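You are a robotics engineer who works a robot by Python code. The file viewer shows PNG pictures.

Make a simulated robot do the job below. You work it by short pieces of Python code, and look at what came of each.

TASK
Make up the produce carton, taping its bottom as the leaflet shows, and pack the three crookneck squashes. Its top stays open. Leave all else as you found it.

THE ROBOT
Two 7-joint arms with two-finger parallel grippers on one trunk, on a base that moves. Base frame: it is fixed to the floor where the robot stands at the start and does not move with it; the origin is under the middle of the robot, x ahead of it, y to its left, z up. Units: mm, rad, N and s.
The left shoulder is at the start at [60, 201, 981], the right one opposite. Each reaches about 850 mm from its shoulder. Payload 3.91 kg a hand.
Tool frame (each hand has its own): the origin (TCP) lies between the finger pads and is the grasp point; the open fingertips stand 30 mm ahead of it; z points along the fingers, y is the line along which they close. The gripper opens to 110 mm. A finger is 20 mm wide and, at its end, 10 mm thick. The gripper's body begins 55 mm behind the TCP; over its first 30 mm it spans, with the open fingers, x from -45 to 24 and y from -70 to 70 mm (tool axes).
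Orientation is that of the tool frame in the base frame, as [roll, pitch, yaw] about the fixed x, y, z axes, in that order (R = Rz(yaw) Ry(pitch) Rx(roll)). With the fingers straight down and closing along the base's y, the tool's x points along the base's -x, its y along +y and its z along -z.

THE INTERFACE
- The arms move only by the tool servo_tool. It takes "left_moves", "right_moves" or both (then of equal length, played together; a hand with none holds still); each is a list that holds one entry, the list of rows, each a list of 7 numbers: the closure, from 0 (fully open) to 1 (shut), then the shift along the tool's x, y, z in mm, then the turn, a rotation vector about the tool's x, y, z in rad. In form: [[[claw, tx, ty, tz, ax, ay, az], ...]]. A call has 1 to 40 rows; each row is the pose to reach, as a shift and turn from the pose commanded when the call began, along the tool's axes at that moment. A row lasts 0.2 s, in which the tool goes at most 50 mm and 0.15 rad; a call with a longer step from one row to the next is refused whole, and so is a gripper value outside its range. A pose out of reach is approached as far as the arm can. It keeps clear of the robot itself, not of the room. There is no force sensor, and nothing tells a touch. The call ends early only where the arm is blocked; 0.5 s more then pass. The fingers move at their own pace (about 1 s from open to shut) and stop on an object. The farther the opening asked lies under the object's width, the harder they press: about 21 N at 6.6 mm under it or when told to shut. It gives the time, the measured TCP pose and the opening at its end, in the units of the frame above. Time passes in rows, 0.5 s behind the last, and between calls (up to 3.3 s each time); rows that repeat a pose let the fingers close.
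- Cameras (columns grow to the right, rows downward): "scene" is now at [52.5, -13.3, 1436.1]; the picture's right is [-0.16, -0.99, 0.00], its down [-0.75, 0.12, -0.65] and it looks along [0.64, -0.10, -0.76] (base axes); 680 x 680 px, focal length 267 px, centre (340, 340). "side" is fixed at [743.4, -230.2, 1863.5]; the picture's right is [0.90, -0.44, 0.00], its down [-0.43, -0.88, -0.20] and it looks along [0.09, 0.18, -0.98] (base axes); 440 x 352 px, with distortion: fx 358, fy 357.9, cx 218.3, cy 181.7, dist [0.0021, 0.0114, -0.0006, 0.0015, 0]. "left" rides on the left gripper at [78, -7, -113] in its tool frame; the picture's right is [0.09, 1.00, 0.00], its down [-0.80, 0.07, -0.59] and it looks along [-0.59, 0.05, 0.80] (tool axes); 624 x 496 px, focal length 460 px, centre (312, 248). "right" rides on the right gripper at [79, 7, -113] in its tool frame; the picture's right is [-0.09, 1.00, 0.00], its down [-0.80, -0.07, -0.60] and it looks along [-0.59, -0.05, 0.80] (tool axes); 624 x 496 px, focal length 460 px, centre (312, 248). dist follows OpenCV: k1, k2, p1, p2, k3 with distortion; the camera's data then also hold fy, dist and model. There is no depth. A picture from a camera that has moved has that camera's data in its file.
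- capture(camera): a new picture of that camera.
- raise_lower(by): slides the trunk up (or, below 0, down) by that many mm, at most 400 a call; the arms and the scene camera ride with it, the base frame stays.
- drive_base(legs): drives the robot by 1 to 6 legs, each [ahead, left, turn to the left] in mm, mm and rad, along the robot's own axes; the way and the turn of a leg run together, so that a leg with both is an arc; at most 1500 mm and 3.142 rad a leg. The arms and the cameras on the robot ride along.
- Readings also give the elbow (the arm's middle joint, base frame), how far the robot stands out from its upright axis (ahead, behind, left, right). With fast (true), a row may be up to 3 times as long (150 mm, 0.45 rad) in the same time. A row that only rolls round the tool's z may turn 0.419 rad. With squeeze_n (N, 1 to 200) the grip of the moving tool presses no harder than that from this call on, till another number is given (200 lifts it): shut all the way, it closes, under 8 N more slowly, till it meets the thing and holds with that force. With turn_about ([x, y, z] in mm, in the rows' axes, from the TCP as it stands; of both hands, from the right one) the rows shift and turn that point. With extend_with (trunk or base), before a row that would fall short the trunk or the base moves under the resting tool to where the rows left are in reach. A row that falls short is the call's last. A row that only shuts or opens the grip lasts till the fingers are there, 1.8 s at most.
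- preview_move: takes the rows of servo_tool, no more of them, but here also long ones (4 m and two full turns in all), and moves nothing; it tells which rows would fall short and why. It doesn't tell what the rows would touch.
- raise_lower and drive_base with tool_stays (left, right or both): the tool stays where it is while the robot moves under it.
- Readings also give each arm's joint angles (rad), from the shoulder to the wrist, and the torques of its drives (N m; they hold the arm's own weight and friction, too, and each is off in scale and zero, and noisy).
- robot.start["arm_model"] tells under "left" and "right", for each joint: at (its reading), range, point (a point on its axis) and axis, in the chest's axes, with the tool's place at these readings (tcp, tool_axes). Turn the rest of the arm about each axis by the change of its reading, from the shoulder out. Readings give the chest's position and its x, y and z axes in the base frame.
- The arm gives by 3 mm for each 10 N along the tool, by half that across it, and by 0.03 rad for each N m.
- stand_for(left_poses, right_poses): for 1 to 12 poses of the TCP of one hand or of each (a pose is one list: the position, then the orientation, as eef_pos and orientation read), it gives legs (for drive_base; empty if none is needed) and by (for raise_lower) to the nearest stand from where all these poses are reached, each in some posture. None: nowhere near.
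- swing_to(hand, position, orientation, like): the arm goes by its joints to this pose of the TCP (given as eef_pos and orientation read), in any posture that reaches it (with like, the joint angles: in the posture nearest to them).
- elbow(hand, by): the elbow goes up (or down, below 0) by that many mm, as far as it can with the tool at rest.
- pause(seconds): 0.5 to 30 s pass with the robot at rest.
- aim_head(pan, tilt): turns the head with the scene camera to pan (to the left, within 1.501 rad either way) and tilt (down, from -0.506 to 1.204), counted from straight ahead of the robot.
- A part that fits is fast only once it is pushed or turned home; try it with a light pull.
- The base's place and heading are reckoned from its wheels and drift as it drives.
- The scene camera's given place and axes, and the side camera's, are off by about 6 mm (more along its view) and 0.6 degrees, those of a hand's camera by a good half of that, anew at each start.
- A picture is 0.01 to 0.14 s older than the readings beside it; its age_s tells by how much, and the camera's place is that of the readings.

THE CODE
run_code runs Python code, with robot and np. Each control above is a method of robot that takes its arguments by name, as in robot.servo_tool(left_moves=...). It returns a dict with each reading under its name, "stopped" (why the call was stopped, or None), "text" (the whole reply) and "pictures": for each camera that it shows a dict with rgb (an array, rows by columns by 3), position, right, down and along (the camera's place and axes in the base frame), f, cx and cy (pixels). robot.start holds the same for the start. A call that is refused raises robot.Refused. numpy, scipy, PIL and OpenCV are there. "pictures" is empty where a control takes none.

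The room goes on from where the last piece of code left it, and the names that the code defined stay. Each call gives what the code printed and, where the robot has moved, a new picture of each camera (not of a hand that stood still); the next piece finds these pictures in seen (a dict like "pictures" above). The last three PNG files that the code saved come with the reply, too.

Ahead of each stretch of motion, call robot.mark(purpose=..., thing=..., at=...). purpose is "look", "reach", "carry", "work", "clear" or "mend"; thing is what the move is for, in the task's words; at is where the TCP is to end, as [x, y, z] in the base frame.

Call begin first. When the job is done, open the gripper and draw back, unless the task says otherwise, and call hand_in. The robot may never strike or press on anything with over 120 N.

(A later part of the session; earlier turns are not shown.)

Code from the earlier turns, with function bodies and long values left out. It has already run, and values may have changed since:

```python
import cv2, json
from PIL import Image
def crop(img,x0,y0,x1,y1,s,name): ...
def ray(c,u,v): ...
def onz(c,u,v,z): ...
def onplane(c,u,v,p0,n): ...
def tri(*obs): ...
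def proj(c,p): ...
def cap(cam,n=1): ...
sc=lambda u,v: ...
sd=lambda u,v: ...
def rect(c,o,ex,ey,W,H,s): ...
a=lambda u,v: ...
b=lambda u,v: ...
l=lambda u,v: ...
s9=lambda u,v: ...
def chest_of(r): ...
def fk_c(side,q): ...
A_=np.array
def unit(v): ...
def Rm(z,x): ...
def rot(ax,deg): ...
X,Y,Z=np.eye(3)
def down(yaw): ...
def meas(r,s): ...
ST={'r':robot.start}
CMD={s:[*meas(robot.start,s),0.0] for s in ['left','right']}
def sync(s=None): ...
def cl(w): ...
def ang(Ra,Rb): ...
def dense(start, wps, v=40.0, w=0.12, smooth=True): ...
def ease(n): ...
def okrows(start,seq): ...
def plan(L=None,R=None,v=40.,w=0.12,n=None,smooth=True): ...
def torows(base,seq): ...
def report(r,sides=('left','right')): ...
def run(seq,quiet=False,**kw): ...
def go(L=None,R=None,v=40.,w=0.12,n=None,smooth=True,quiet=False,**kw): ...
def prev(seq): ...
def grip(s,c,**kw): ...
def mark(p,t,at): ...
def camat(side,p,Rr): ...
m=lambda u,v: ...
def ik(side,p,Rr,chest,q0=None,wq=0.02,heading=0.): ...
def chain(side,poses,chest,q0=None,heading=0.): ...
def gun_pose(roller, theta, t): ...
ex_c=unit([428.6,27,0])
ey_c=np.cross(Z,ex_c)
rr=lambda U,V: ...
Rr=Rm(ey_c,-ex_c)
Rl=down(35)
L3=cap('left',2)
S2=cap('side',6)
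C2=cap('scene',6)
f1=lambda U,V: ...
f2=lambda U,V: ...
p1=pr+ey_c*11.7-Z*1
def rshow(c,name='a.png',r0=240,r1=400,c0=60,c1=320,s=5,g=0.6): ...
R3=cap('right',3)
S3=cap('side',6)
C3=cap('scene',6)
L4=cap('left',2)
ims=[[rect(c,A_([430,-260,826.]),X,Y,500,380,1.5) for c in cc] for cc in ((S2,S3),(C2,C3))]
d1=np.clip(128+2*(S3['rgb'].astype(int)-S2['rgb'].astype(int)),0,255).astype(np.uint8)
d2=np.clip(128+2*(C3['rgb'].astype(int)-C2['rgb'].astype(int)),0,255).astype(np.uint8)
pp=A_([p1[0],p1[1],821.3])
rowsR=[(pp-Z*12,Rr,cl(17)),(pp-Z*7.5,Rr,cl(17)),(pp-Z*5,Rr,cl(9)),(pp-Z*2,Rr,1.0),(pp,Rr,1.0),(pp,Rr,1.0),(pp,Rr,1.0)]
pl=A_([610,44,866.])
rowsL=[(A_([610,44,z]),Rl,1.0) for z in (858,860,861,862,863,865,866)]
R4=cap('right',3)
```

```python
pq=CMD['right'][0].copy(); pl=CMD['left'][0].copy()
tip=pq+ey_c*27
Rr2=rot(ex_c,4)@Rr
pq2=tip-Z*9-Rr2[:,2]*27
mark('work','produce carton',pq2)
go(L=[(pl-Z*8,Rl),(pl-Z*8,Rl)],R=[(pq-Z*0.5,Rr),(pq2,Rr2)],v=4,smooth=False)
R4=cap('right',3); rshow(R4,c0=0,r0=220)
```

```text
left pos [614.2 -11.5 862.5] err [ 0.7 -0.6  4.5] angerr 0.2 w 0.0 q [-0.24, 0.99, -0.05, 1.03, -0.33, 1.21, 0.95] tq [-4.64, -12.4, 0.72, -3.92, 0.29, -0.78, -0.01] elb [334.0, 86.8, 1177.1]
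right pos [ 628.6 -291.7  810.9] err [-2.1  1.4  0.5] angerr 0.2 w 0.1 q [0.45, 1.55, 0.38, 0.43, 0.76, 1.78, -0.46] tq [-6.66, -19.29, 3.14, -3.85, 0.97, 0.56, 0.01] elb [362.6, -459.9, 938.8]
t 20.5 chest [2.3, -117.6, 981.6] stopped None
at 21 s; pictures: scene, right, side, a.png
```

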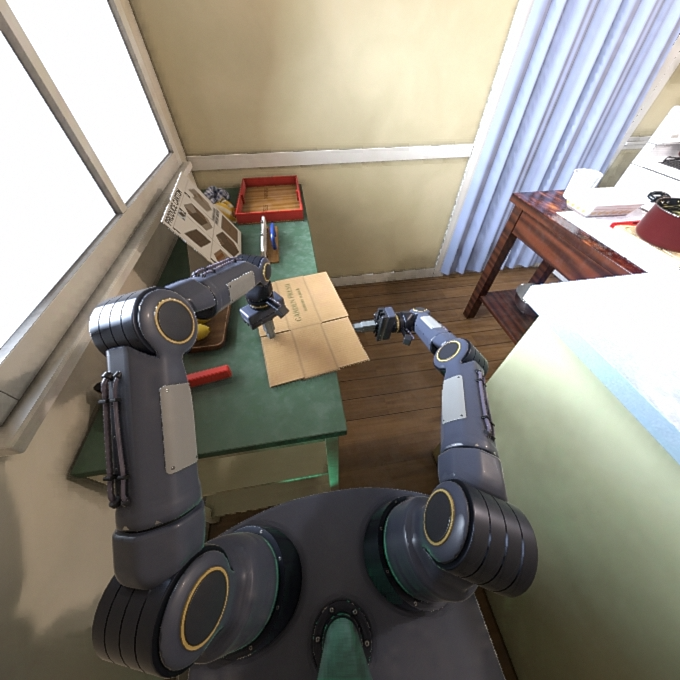

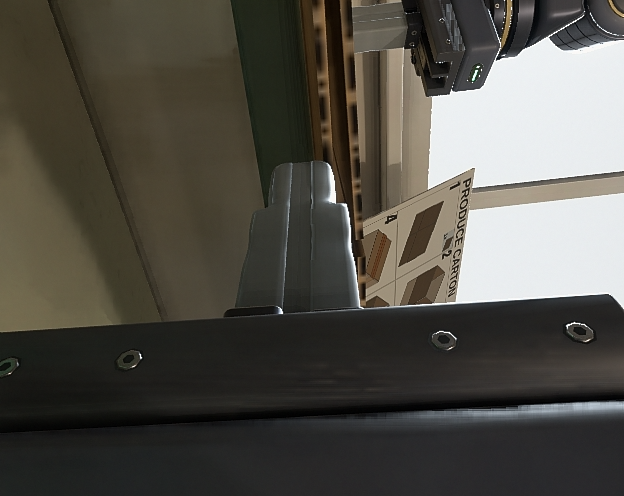

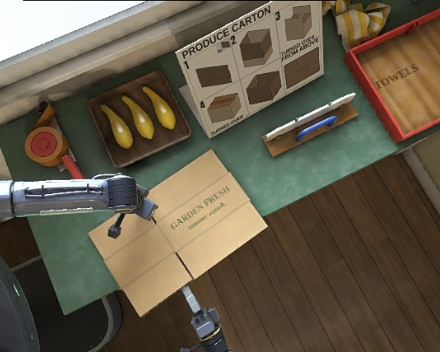

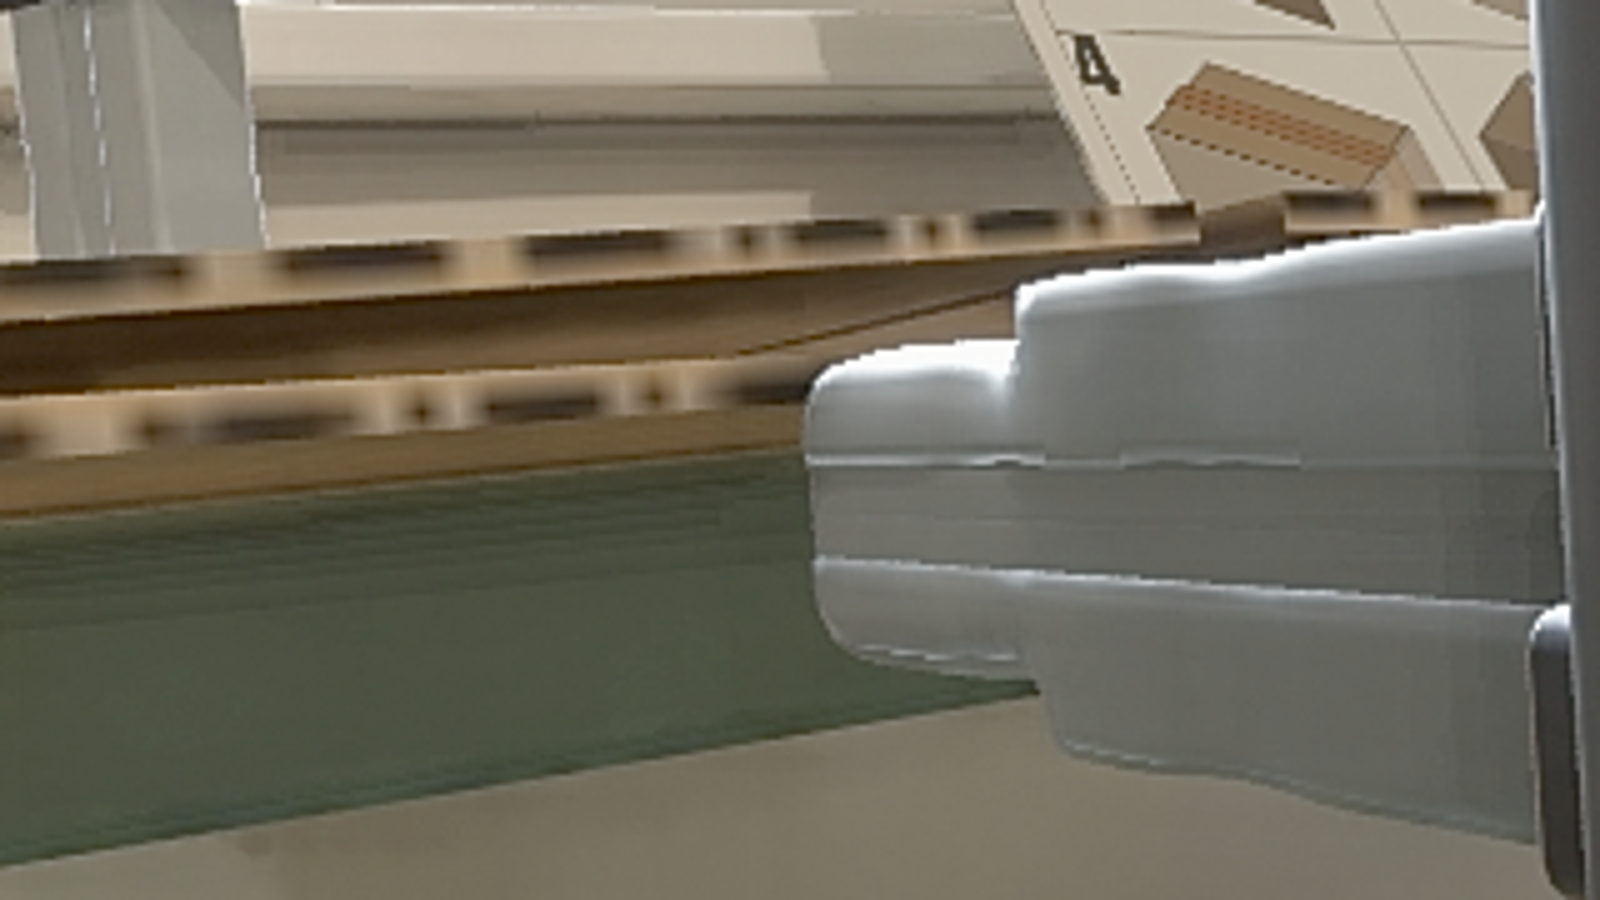

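```python
S4=cap('side',6); C4=cap('scene',6)
def edgefit(c,z,x0,x1,y0,y1):
    s=4; im=rect(c,A_([x0,y0,z*1.]),X,Y,x1-x0,y1-y0,s).astype(float)[...,0]
    lo,hi=np.median(im[-8:]),np.median(im[:8]); out=[]
    for j in range(0,im.shape[1],4):
        col=im[:,j]; k=np.argmax(col<(lo+hi)/2); out.append((x0+j/s,y1-(k-1+(col[k-1]-(lo+hi)/2)/(col[k-1]-col[k]))/s))
    out=A_(out); return np.polyfit(out[:,0],out[:,1],1)
for c,nm in ((S2,'before'),(S4,'now')):
    yy=(-240,-195) if nm=='before' else (-310,-250)
    k=edgefit(c,830,490,590,*yy); print(nm,'D slope deg %.2f'%np.degrees(np.arctan(k[0])),'y at 620: %.1f'%np.polyval(k,620))
    yy=(-230,-175) if nm=='before' else (-285,-210)
    k=edgefit(c,832,670,860,*yy); print(nm,'A slope deg %.2f'%np.degrees(np.arctan(k[0])),'y at 620: %.1f'%np.polyval(k,620))
ims=[rect(c,A_([570,-340,826.]),X,Y,120,130,5) for c in (S4,C4)]
Image.fromarray(np.hstack(ims)).save('b.png')
Image.fromarray(rect(S4,A_([400,-340,830.]),X,Y,560,460,2)).save('a.png')
```

```text
before D slope deg 4.08 y at 620: -207.4
before A slope deg 3.76 y at 620: -211.8
now D slope deg 9.35 y at 620: -260.3
now A slope deg 9.22 y at 620: -264.4
at 21 s; pictures: b.png, a.png
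```

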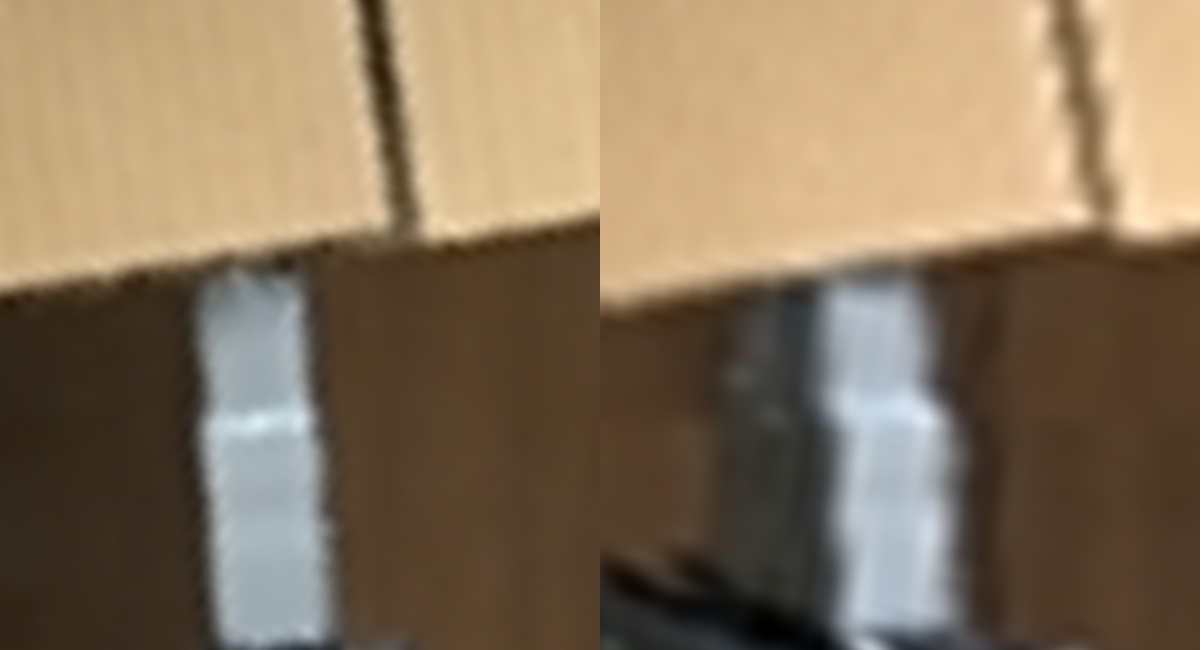

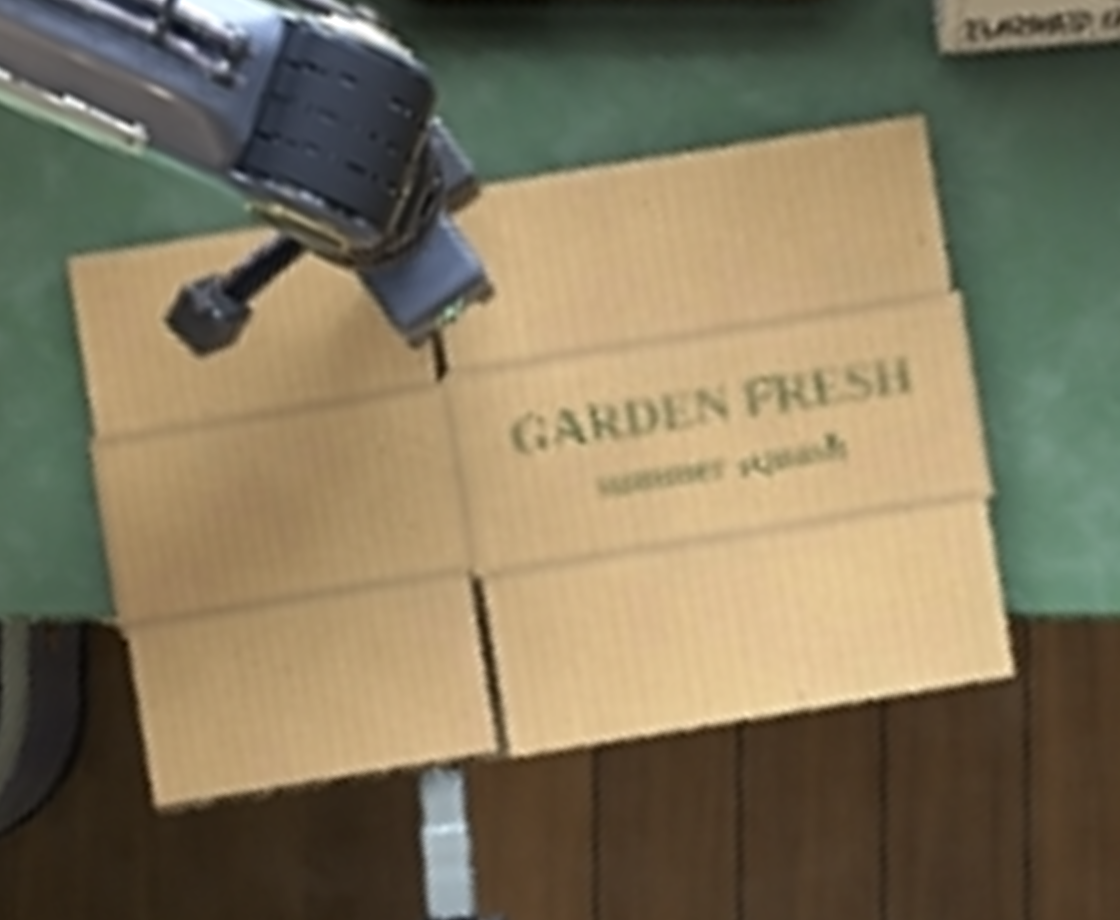

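```python
ex2=rot(Z,9.3)@X; ey2=np.cross(Z,ex2)
Rr=Rm(ey2,-ex2)
tgt=A_([590,-266.2,817.5])-ey2*30
mark('mend','produce carton',tgt-Z*12)
c0=CMD['right'][0]
r=go(R=[(c0-ey2*6+Z*1,None,cl(5)),(tgt-ey2*7,Rr,cl(17)),(tgt-ey2*2,Rr,cl(17))],v=12)
e=meas(r,'right')[0]-CMD['right'][0]; e[2]=0
t2=tgt-e
r=go(R=[(t2,Rr),(t2-Z*13,Rr)],v=4,smooth=False)
R4=cap('right',3); rshow(R4,c0=0,r0=220)
```

```text
right pos [ 593.7 -298.5  817.1] err [-1.5 -0.7 -0.4] angerr 0.4 w 16.6 q [0.48, 1.42, 0.33, 0.66, 0.69, 1.76, -0.53] tq [-6.48, -18.09, 3.83, -3.56, 0.9, 0.5, -0.08] elb [355.3, -479.6, 976.6]
t 23.4 chest [2.2, -117.7, 981.5] stopped None
right pos [ 595.7 -293.6  807.7] err [-0.6  1.5  3.2] angerr 0.6 w 18.5 q [0.48, 1.46, 0.34, 0.62, 0.69, 1.77, -0.54] tq [-5.02, -15.9, 1.6, -3.24, -0.38, -0.09, -0.04] elb [356.6, -477.5, 963.1]
t 25.0 chest [1.8, -117.6, 981.6] stopped None
at 25 s; pictures: scene, right, side, a.png
```

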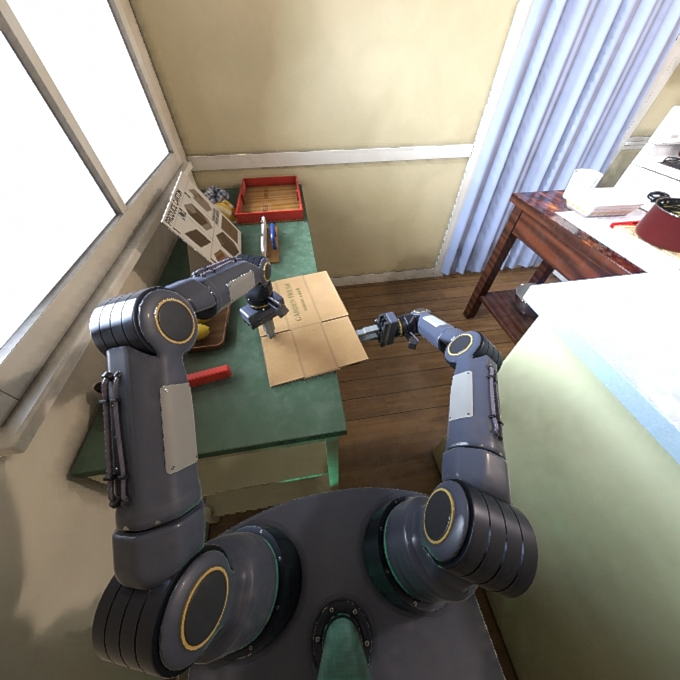

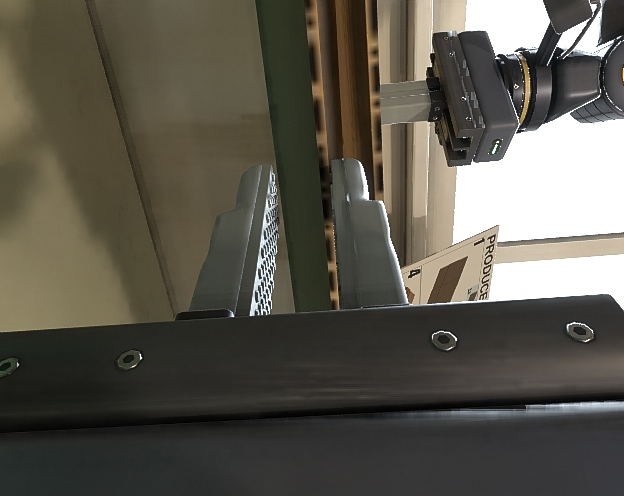

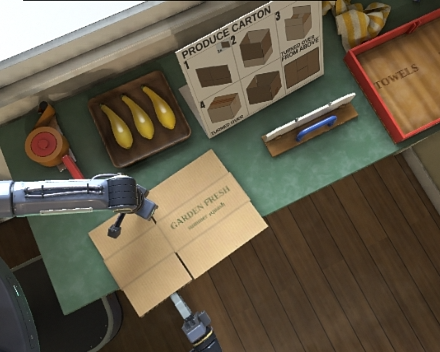

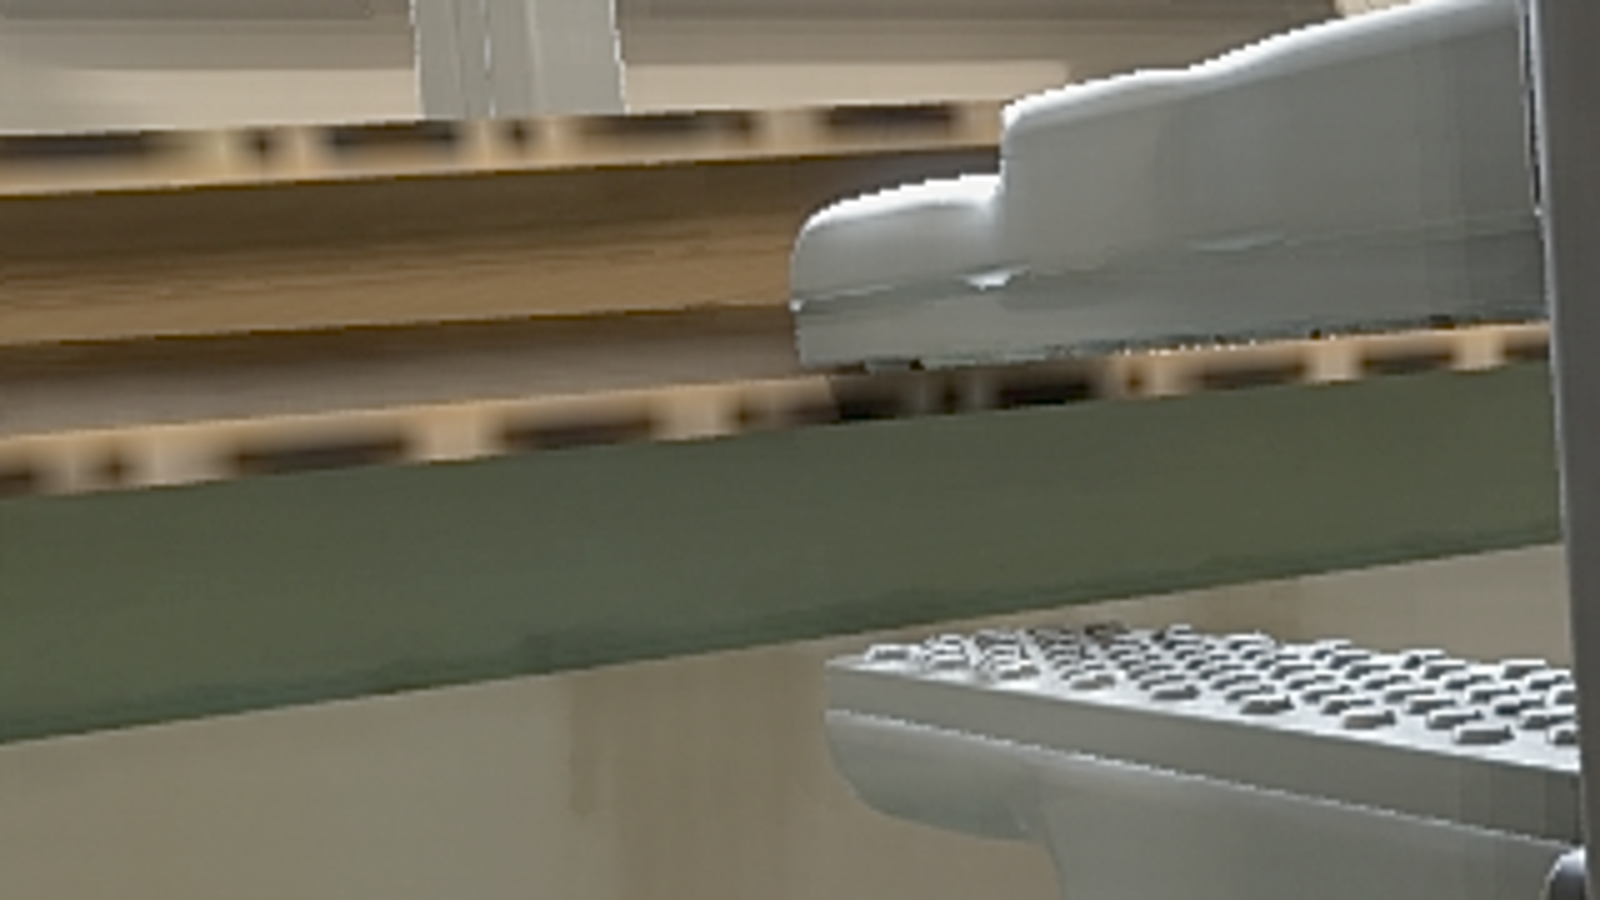

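```python
c0=CMD['right'][0].copy(); dirp=unit([0.07,1,0])
Rr3=rot(ex2,4)@Rr
tip0=c0+ey2*30
def tcp_from_tip(t,Rq): return t-Rq[:,2]*30
t1=tip0+dirp*9+Z*1.0; t2_=tip0+dirp*24+Z*4.0
mark('reach','produce carton',tcp_from_tip(t2_,Rr3))
r=go(R=[(tcp_from_tip(t1,Rr3),Rr3),(tcp_from_tip(t2_,Rr3),Rr3)],v=6)
R4=cap('right',3); rshow(R4,c0=0,r0=220)
S5=cap('side',4); C5=cap('scene',4)
ims=[rect(c,A_([540,-340,826.]),X,Y,120,130,5) for c in (S5,C5)]
Image.fromarray(np.hstack(ims)).save('b.png')
```

```text
right pos [ 597.3 -273.5  808.3] err [-0.7 -2.4  1.9] angerr 0.4 w 18.6 q [0.46, 1.49, 0.37, 0.62, 0.72, 1.76, -0.54] tq [-7.52, -15.74, 2.12, -1.52, -0.22, -0.38, -0.08] elb [364.2, -468.8, 954.0]
t 26.6 chest [2.0, -117.9, 981.5] stopped None
at 27 s; pictures: scene, right, side, a.png, b.png
```

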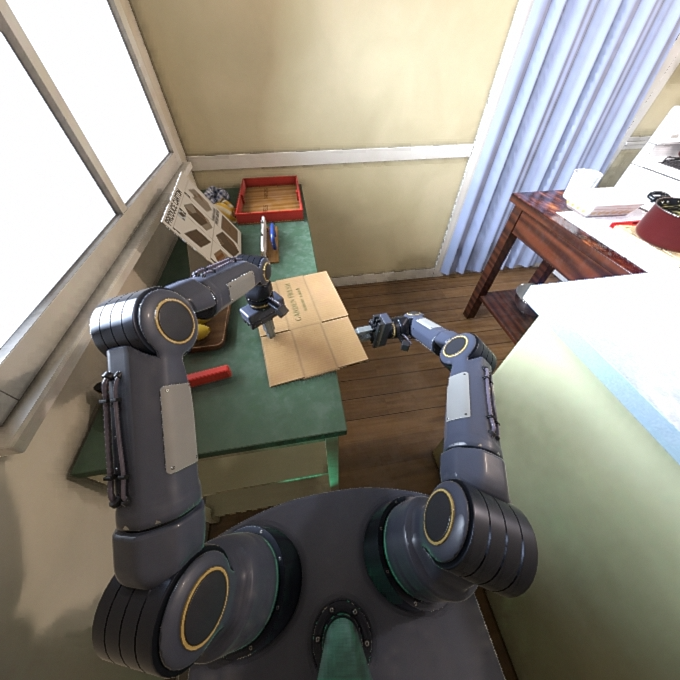

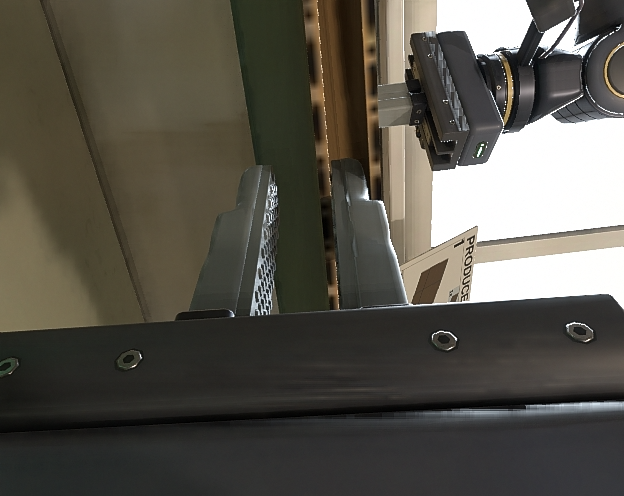

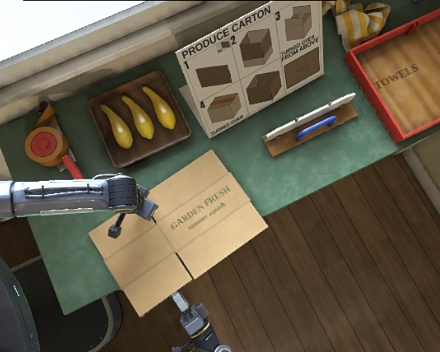

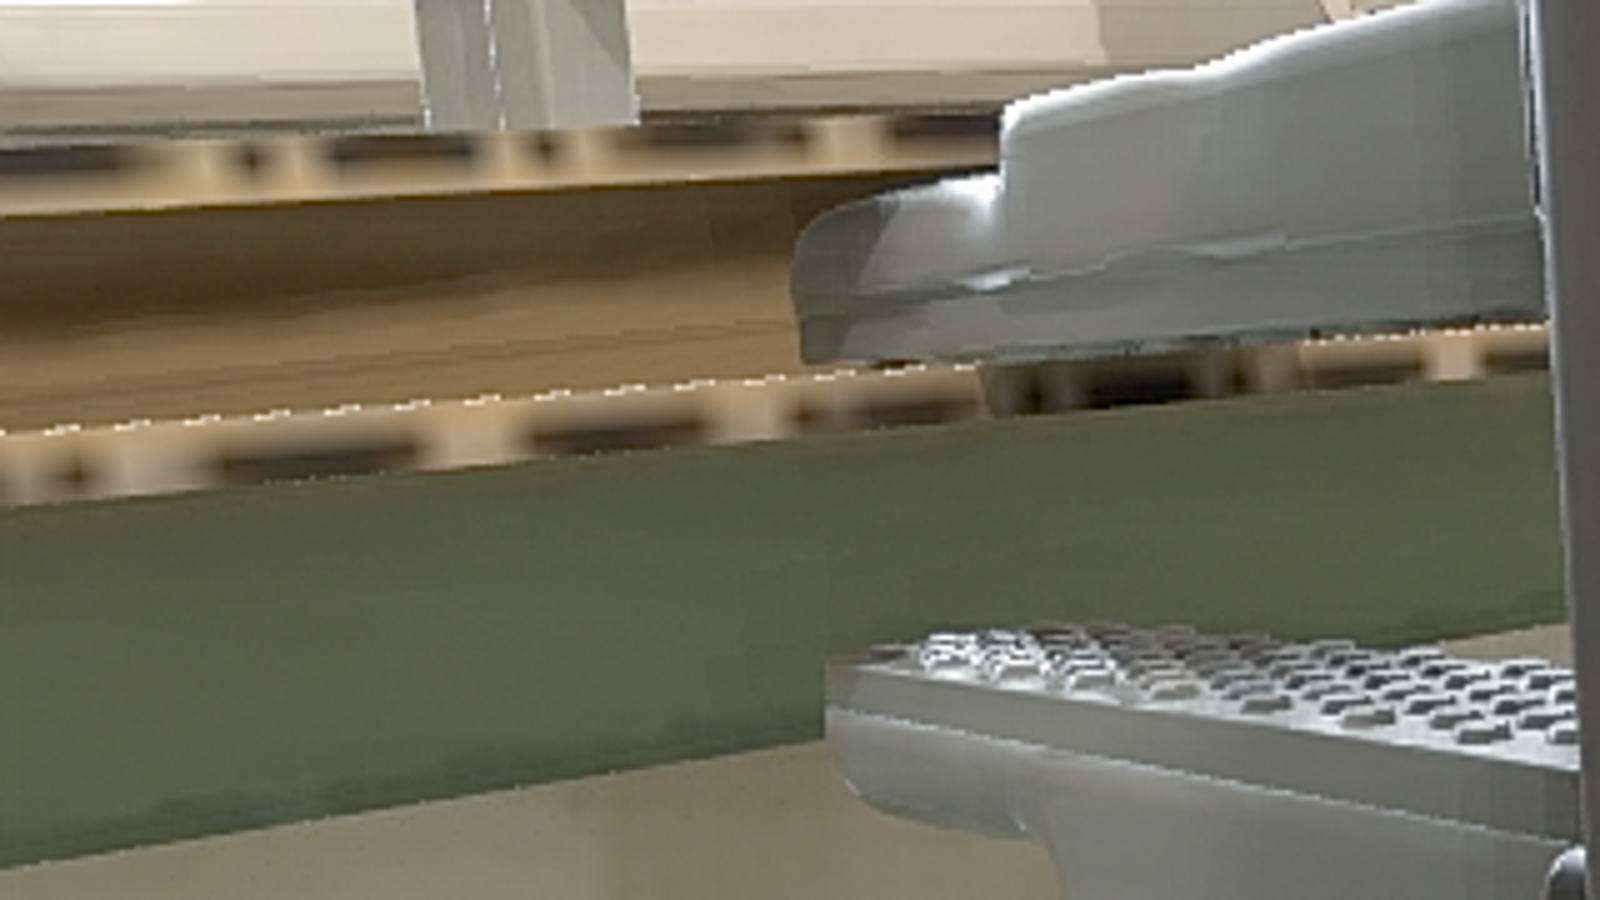

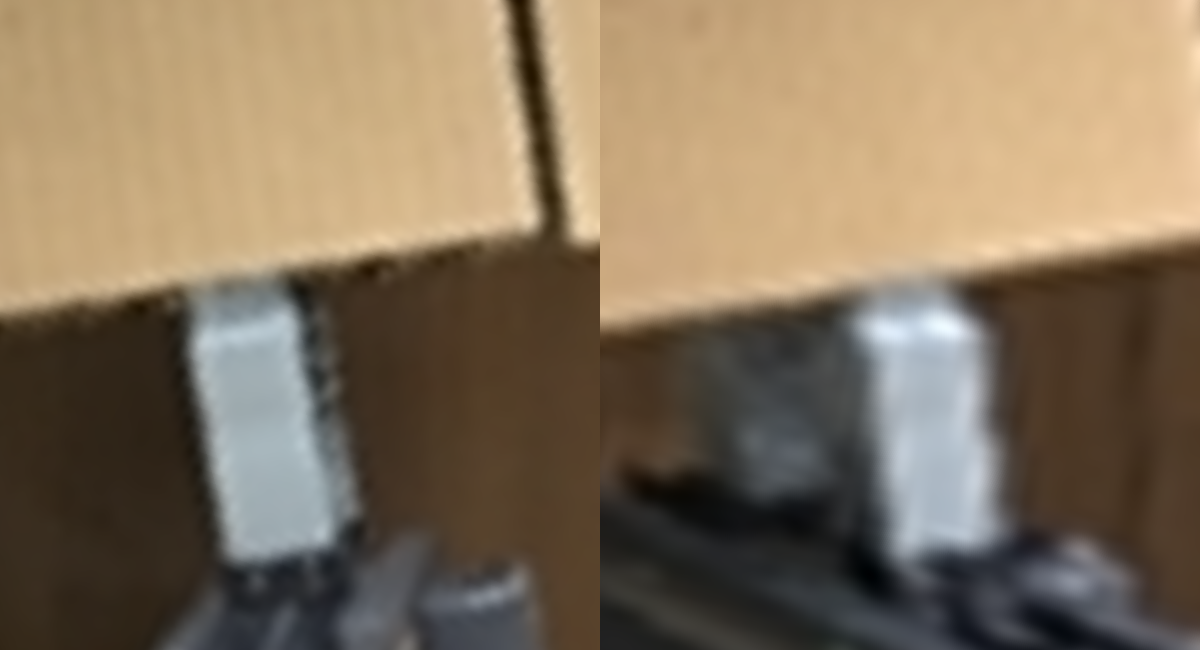

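```python
pm,Rq=meas(ST['r'],'right'); c0=CMD['right'][0].copy()
zt,yt=Rr3[:,2],Rr3[:,1]
pin=c0+zt*3+yt*8.3
mark('work','produce carton',pin)
rows=[(c0+zt*3,Rr3,cl(17)),(c0+zt*3+yt*0.5,Rr3,cl(10)),(c0+zt*3+yt*3,Rr3,1.0),(c0+zt*3+yt*6,Rr3,1.0),(pin,Rr3,1.0),(pin,Rr3,1.0)]
r=run({'right':rows})
hinge=pin+zt*92
rows=[]
for u in ease(5):
    T=rot(ex2,13*u); rows.append((hinge+Z*3*u+T@(pin-hinge),T@Rr3,1.0))
r=run({'right':rows}); report(r,['left'])
R4=cap('right',3); rshow(R4,c0=0,r0=160,s=4)
```

```text
right pos [ 596.4 -271.6  816.7] err [-1.2 -2.9  1.8] angerr 0.4 w 2.8 q [0.46, 1.47, 0.37, 0.65, 0.72, 1.75, -0.54] tq [-8.54, -15.9, 3.11, -1.24, 0.13, -0.12, -0.09] elb [360.3, -471.5, 962.9]
t 28.0 chest [2.2, -118.1, 981.4] stopped None
right pos [ 596.6 -269.1  801. ] err [-0.4 -4.2  3.6] angerr 0.7 w 2.2 q [0.47, 1.65, 0.46, 0.47, 0.81, 1.89, -0.5] tq [-7.98, -12.32, 0.97, -0.18, -1.14, -0.5, 0.01] elb [361.0, -448.8, 902.4]
t 29.4 chest [0.2, -119.4, 980.6] stopped None
left pos [615.1 -11.  866.1] err [ 1.6 -0.1  8.1] angerr 0.8 w 0.0 q [-0.23, 0.99, -0.05, 1.02, -0.33, 1.21, 0.94] tq [-3.82, -10.29, 0.03, -1.16, 0.42, 0.18, 0.13] elb [332.9, 85.0, 1177.8]
t 29.4 chest [0.2, -119.4, 980.6] stopped None
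at 29 s; pictures: scene, right, side, a.png
```

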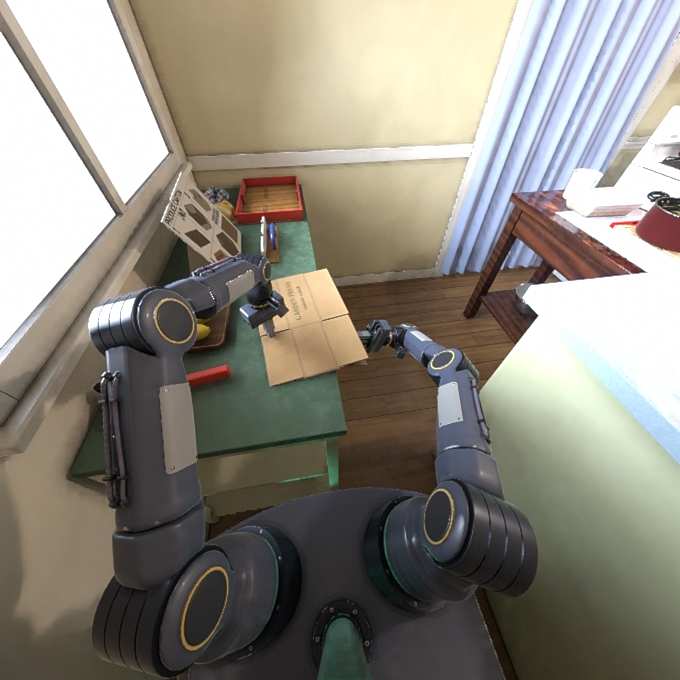

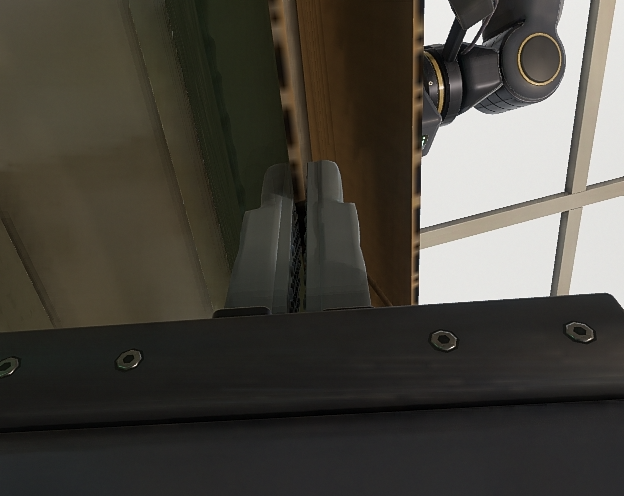

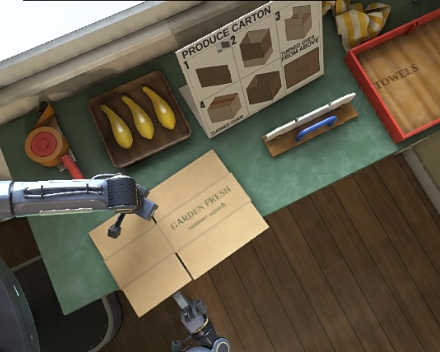

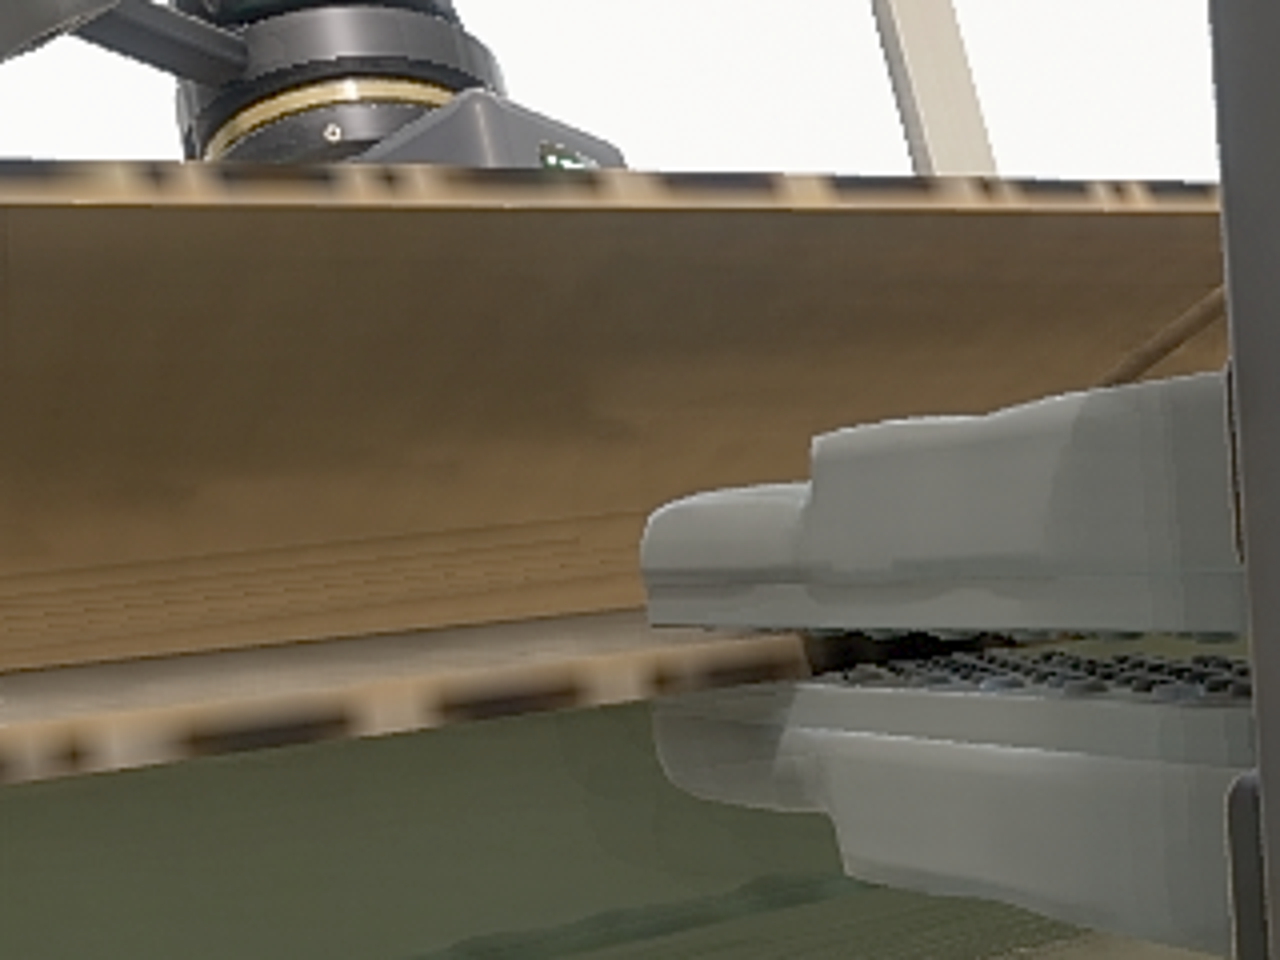

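```python
c0,R0_=CMD['right'][0].copy(),CMD['right'][1].copy(); l0=CMD['left'][0].copy()
mark('carry','produce carton',[450,-150,1135])
Rh=Rm(ey2,-ex2)
seq=plan(L=[(l0+[0,6,35],Rl),(A_([590,60,965]),down(5),0.9)],R=[(c0+[0,-6,16],rot(ex2,9)@Rh),(A_([570,-270,895]),rot(ex2,-2)@Rh)],v=22)
r=run(seq)
r=robot.raise_lower(by=140); ST['r']=r; print(r['stopped'],r['chest position'],r['left_eef_pos'],r['right_eef_pos'])
for s in CMD: CMD[s][0]=CMD[s][0]+Z*140
report(r)
```

```text
left pos [589.8  60.6 963.8] err [-0.2  0.6 -1.2] angerr 0.3 w 11.2 q [-0.14, 0.75, 0.05, 1.06, -0.38, 1.4, 0.34] tq [-6.09, -17.13, 1.54, -6.1, 0.05, -0.1, 0.12] elb [285.9, 138.9, 1222.0]
right pos [ 568.1 -270.2  896.4] err [-1.9 -0.2  1.4] angerr 0.1 w 2.8 q [0.46, 1.14, 0.34, 1.03, 0.73, 1.61, -0.55] tq [-5.89, -17.89, 5.55, -3.94, 1.37, 0.92, -0.22] elb [330.9, -496.3, 1069.1]
t 31.6 chest [1.8, -118.6, 980.5] stopped None
None [2.5, -117.5, 1118.5] [589.6, 60.5, 1103.0] [570.1, -270.7, 1034.1]
left pos [ 589.6   60.5 1103. ] err [-0.4  0.5 -2. ] angerr 0.2 w 11.2 q [-0.12, 0.75, 0.08, 1.06, -0.4, 1.41, 0.35] tq [-6.4, -17.76, 1.72, -6.1, 0.1, -0.11, 0.1] elb [287.9, 144.7, 1357.1]
right pos [ 570.1 -270.7 1034.1] err [ 0.1 -0.7 -0.9] angerr 0.1 w 2.8 q [0.46, 1.13, 0.33, 1.03, 0.74, 1.61, -0.55] tq [-6.3, -18.77, 5.63, -3.3, 1.35, 0.79, -0.2] elb [337.0, -494.0, 1206.1]
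t 33.9 chest [2.5, -117.5, 1118.5] stopped None
at 34 s; pictures: scene, right, left, side
```

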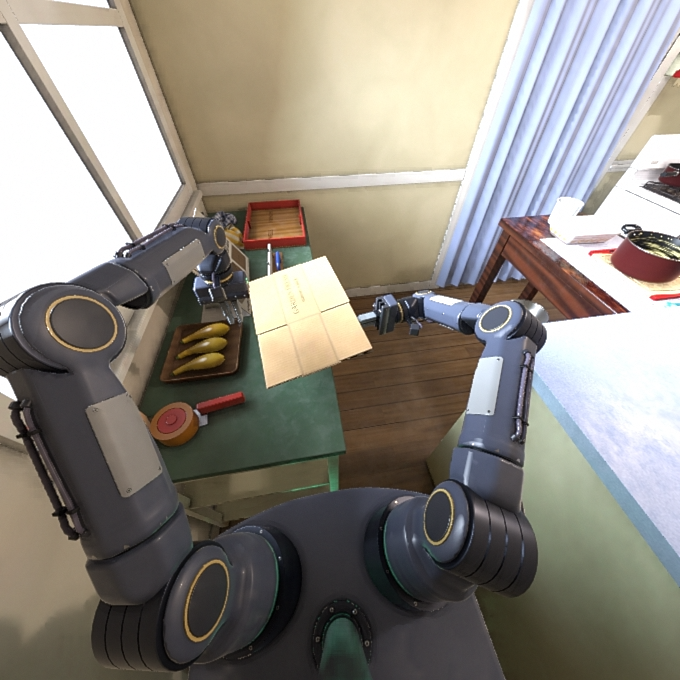

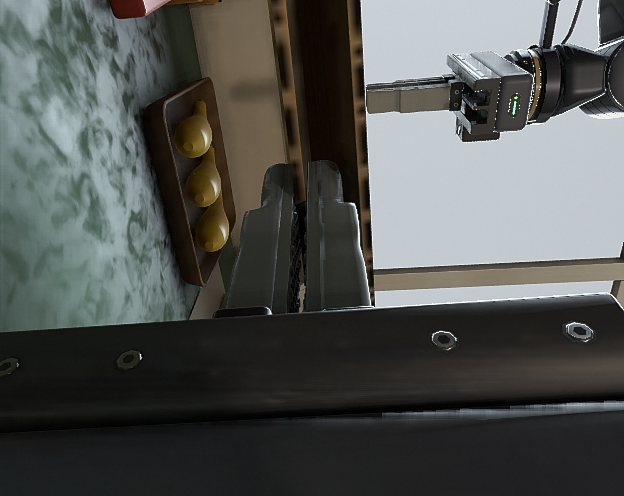

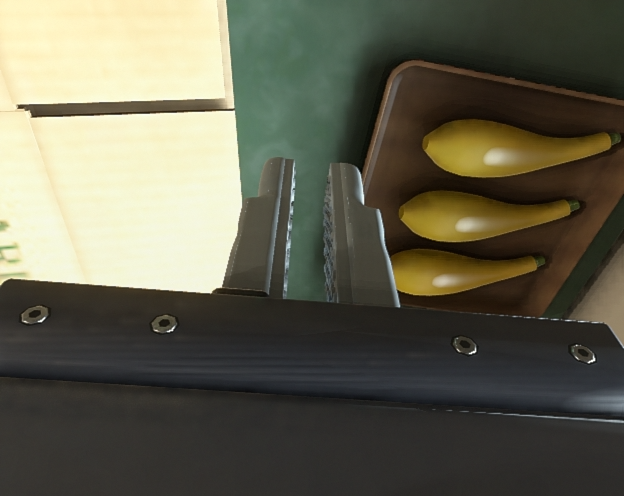

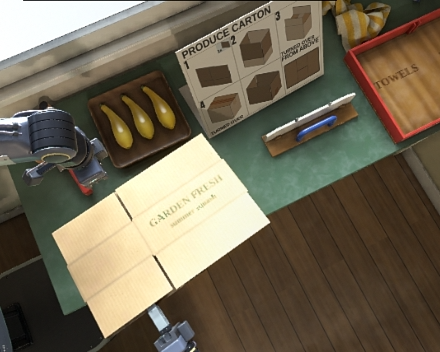

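```python
S6=cap('side',4); C6=cap('scene',4); R6=cap('right',2)
crop(S6['rgb'],40,120,280,345,5,'a.png'); crop(C6['rgb'],235,245,395,395,8,'b.png')
```

```text
at 34 s; pictures: a.png, b.png
```

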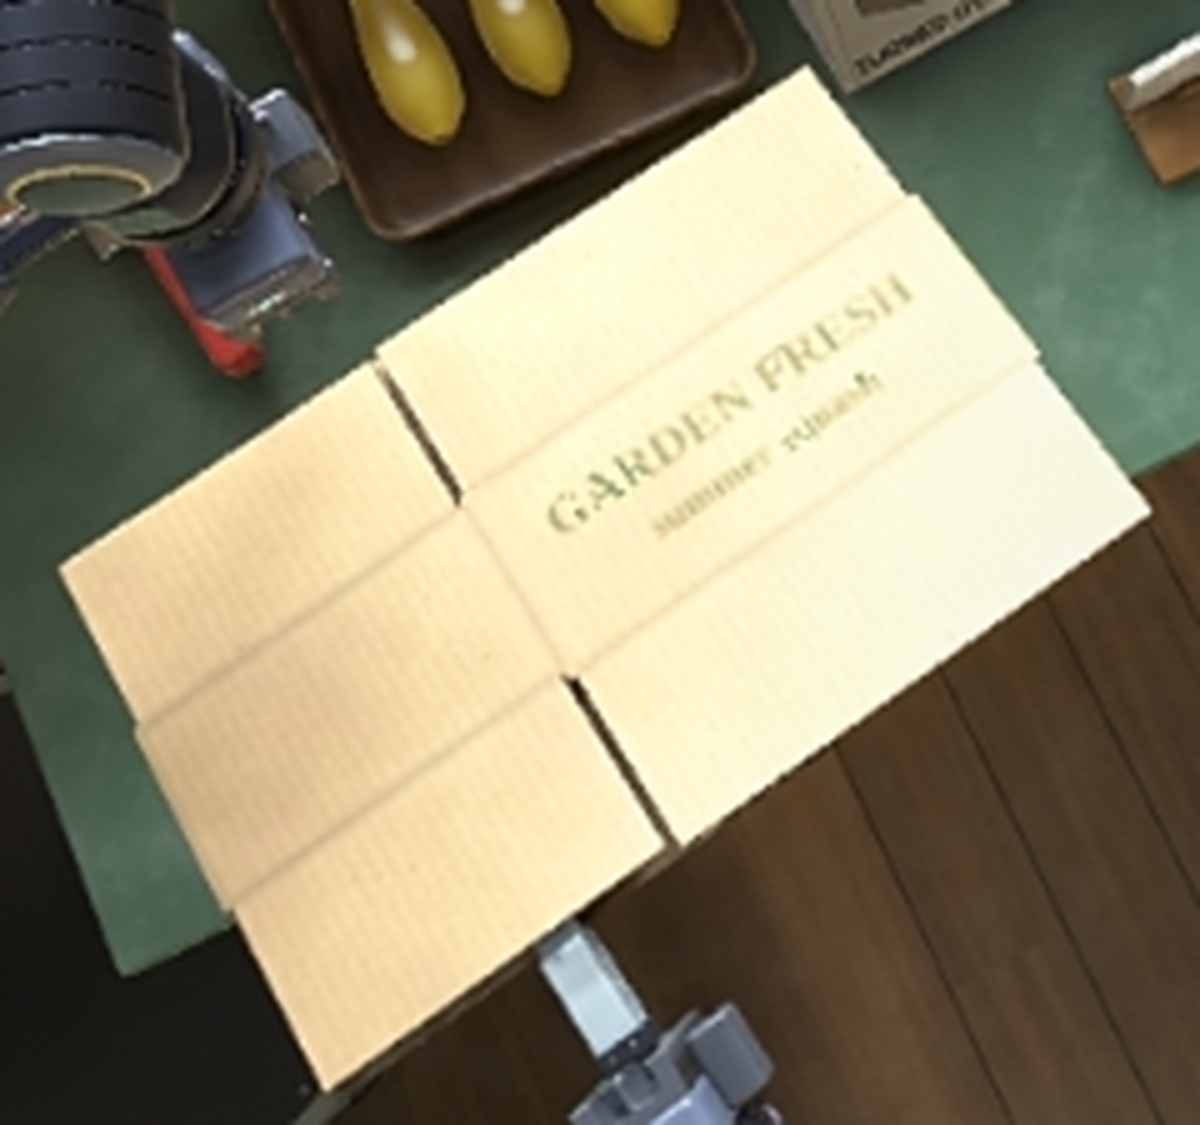

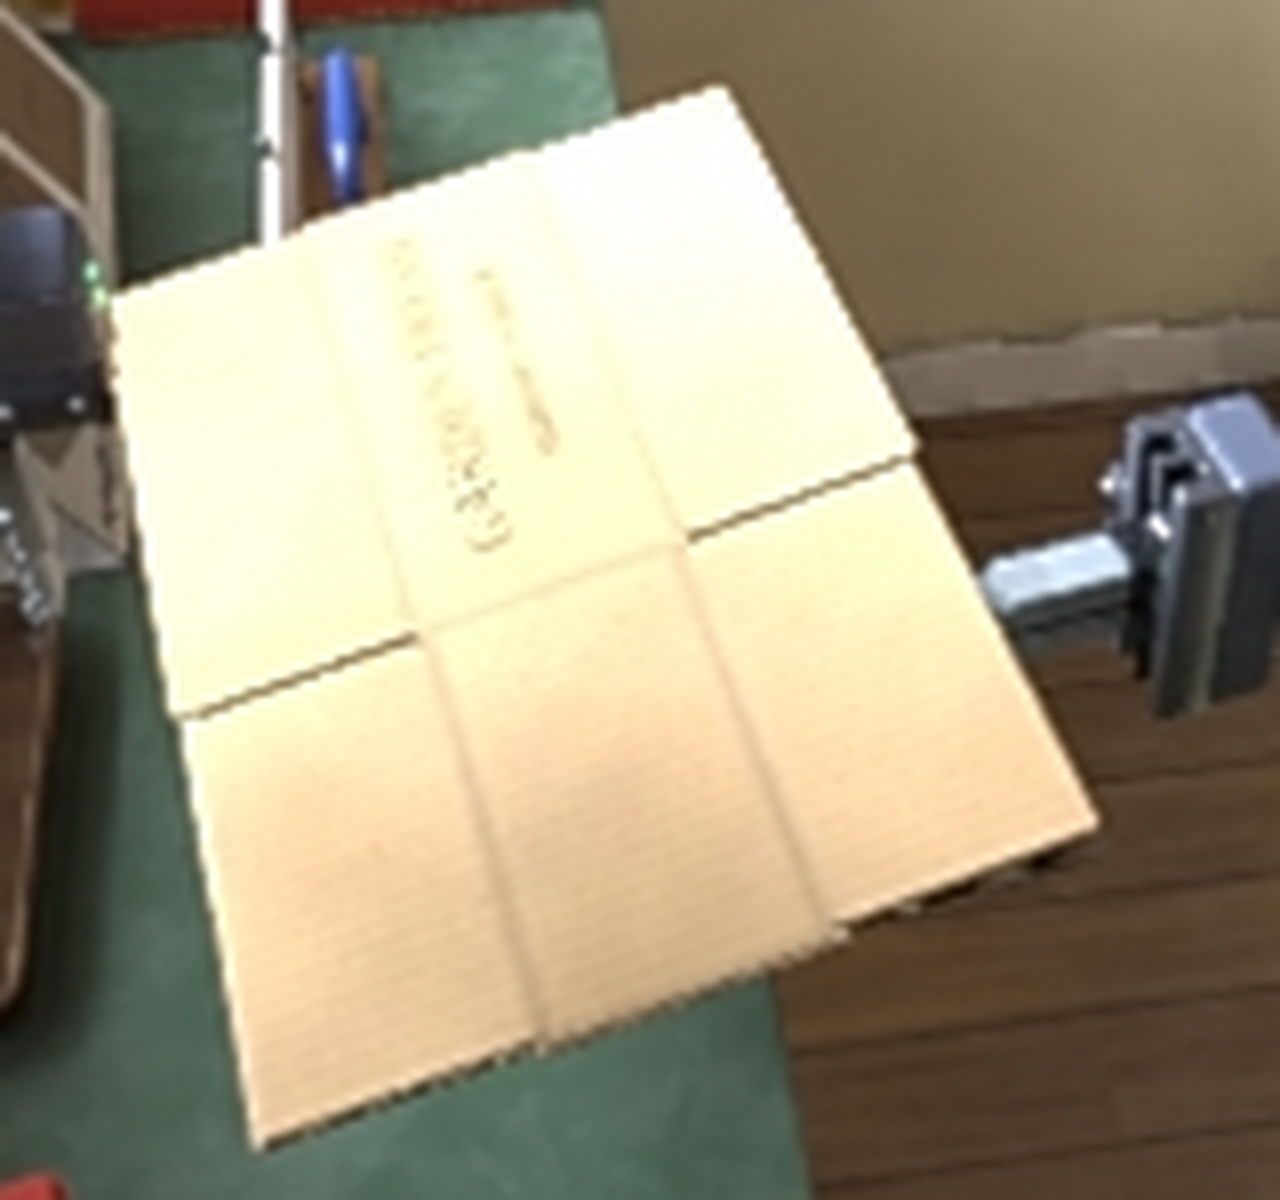

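```python
s6=lambda u,v:(S6,40+u/5,120+v/5); c6=lambda u,v:(C6,235+u/8,245+v/8)
p,Rq=meas(ST['r'],'right')
K={}
for n,a1,a2 in [('Dnear',(326,1092),(1100,824)),('Dfar',(666,846),(915,460)),('Anear',(682,848),(918,450)),('Afar',(1152,512),(724,84)),("A'far",(807,64),(110,296)),("A'near",(376,352),(176,712)),("D'near",(60,570),(258,1146)),('hinge',(570,675),(680,545)),("hinge'",(460,503),(420,635)),('finger step',(560,945),(995,590))]:
    w,e=tri(s6(*a1),c6(*a2)); K[n]=w; print(n,w,e,'tool',Rq.T@(w-p))
d=lambda a,b:round(float(np.linalg.norm(K[a]-K[b])),1)
print(d('Dnear','Dfar'),d('Anear','Afar'),d("A'near","A'far"),d('Afar',"A'far"),d('Dnear',"D'near"),d('hinge',"hinge'"))
```

```text
Dnear [ 453.6 -278.7 1056.9] [1.1, 1.1] tool [116.3  23.   10.1]
Dfar [ 624.7 -251.2 1061.6] [0.6, 0.6] tool [-57.   27.9   9.5]
Anear [ 630.6 -254.2 1060.9] [1.4, 1.4] tool [-62.3  27.1   5.6]
Afar [ 879.9 -214.7 1061.1] [1.6, 1.6] tool [-314.7   27.5    4.4]
A'far [ 836.9   57.7 1012.9] [0.1, 0.1] tool [-316.2  -11.3  281.8]
A'near [ 587.1   18.1 1014.6] [1.5, 1.5] tool [-63.3  -9.7 282.8]
D'near [ 410.3  -11.4 1007.1] [1.2, 1.2] tool [116.  -17.4 282.4]
hinge [ 613.9 -164.7 1042.8] [1.5, 1.5] tool [-60.3  12.1  97.2]
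hinge' [ 597.4  -69.4 1028.8] [1.4, 1.4] tool [-59.3   1.4 194.3]
finger step [ 565.  -268.7 1051.6] [0.7, 0.7] tool [ 4.7 17.6  2.2]
173.4 252.4 252.9 280.0 275.3 97.8
at 34 s; pictures: none, as the robot has not moved
```

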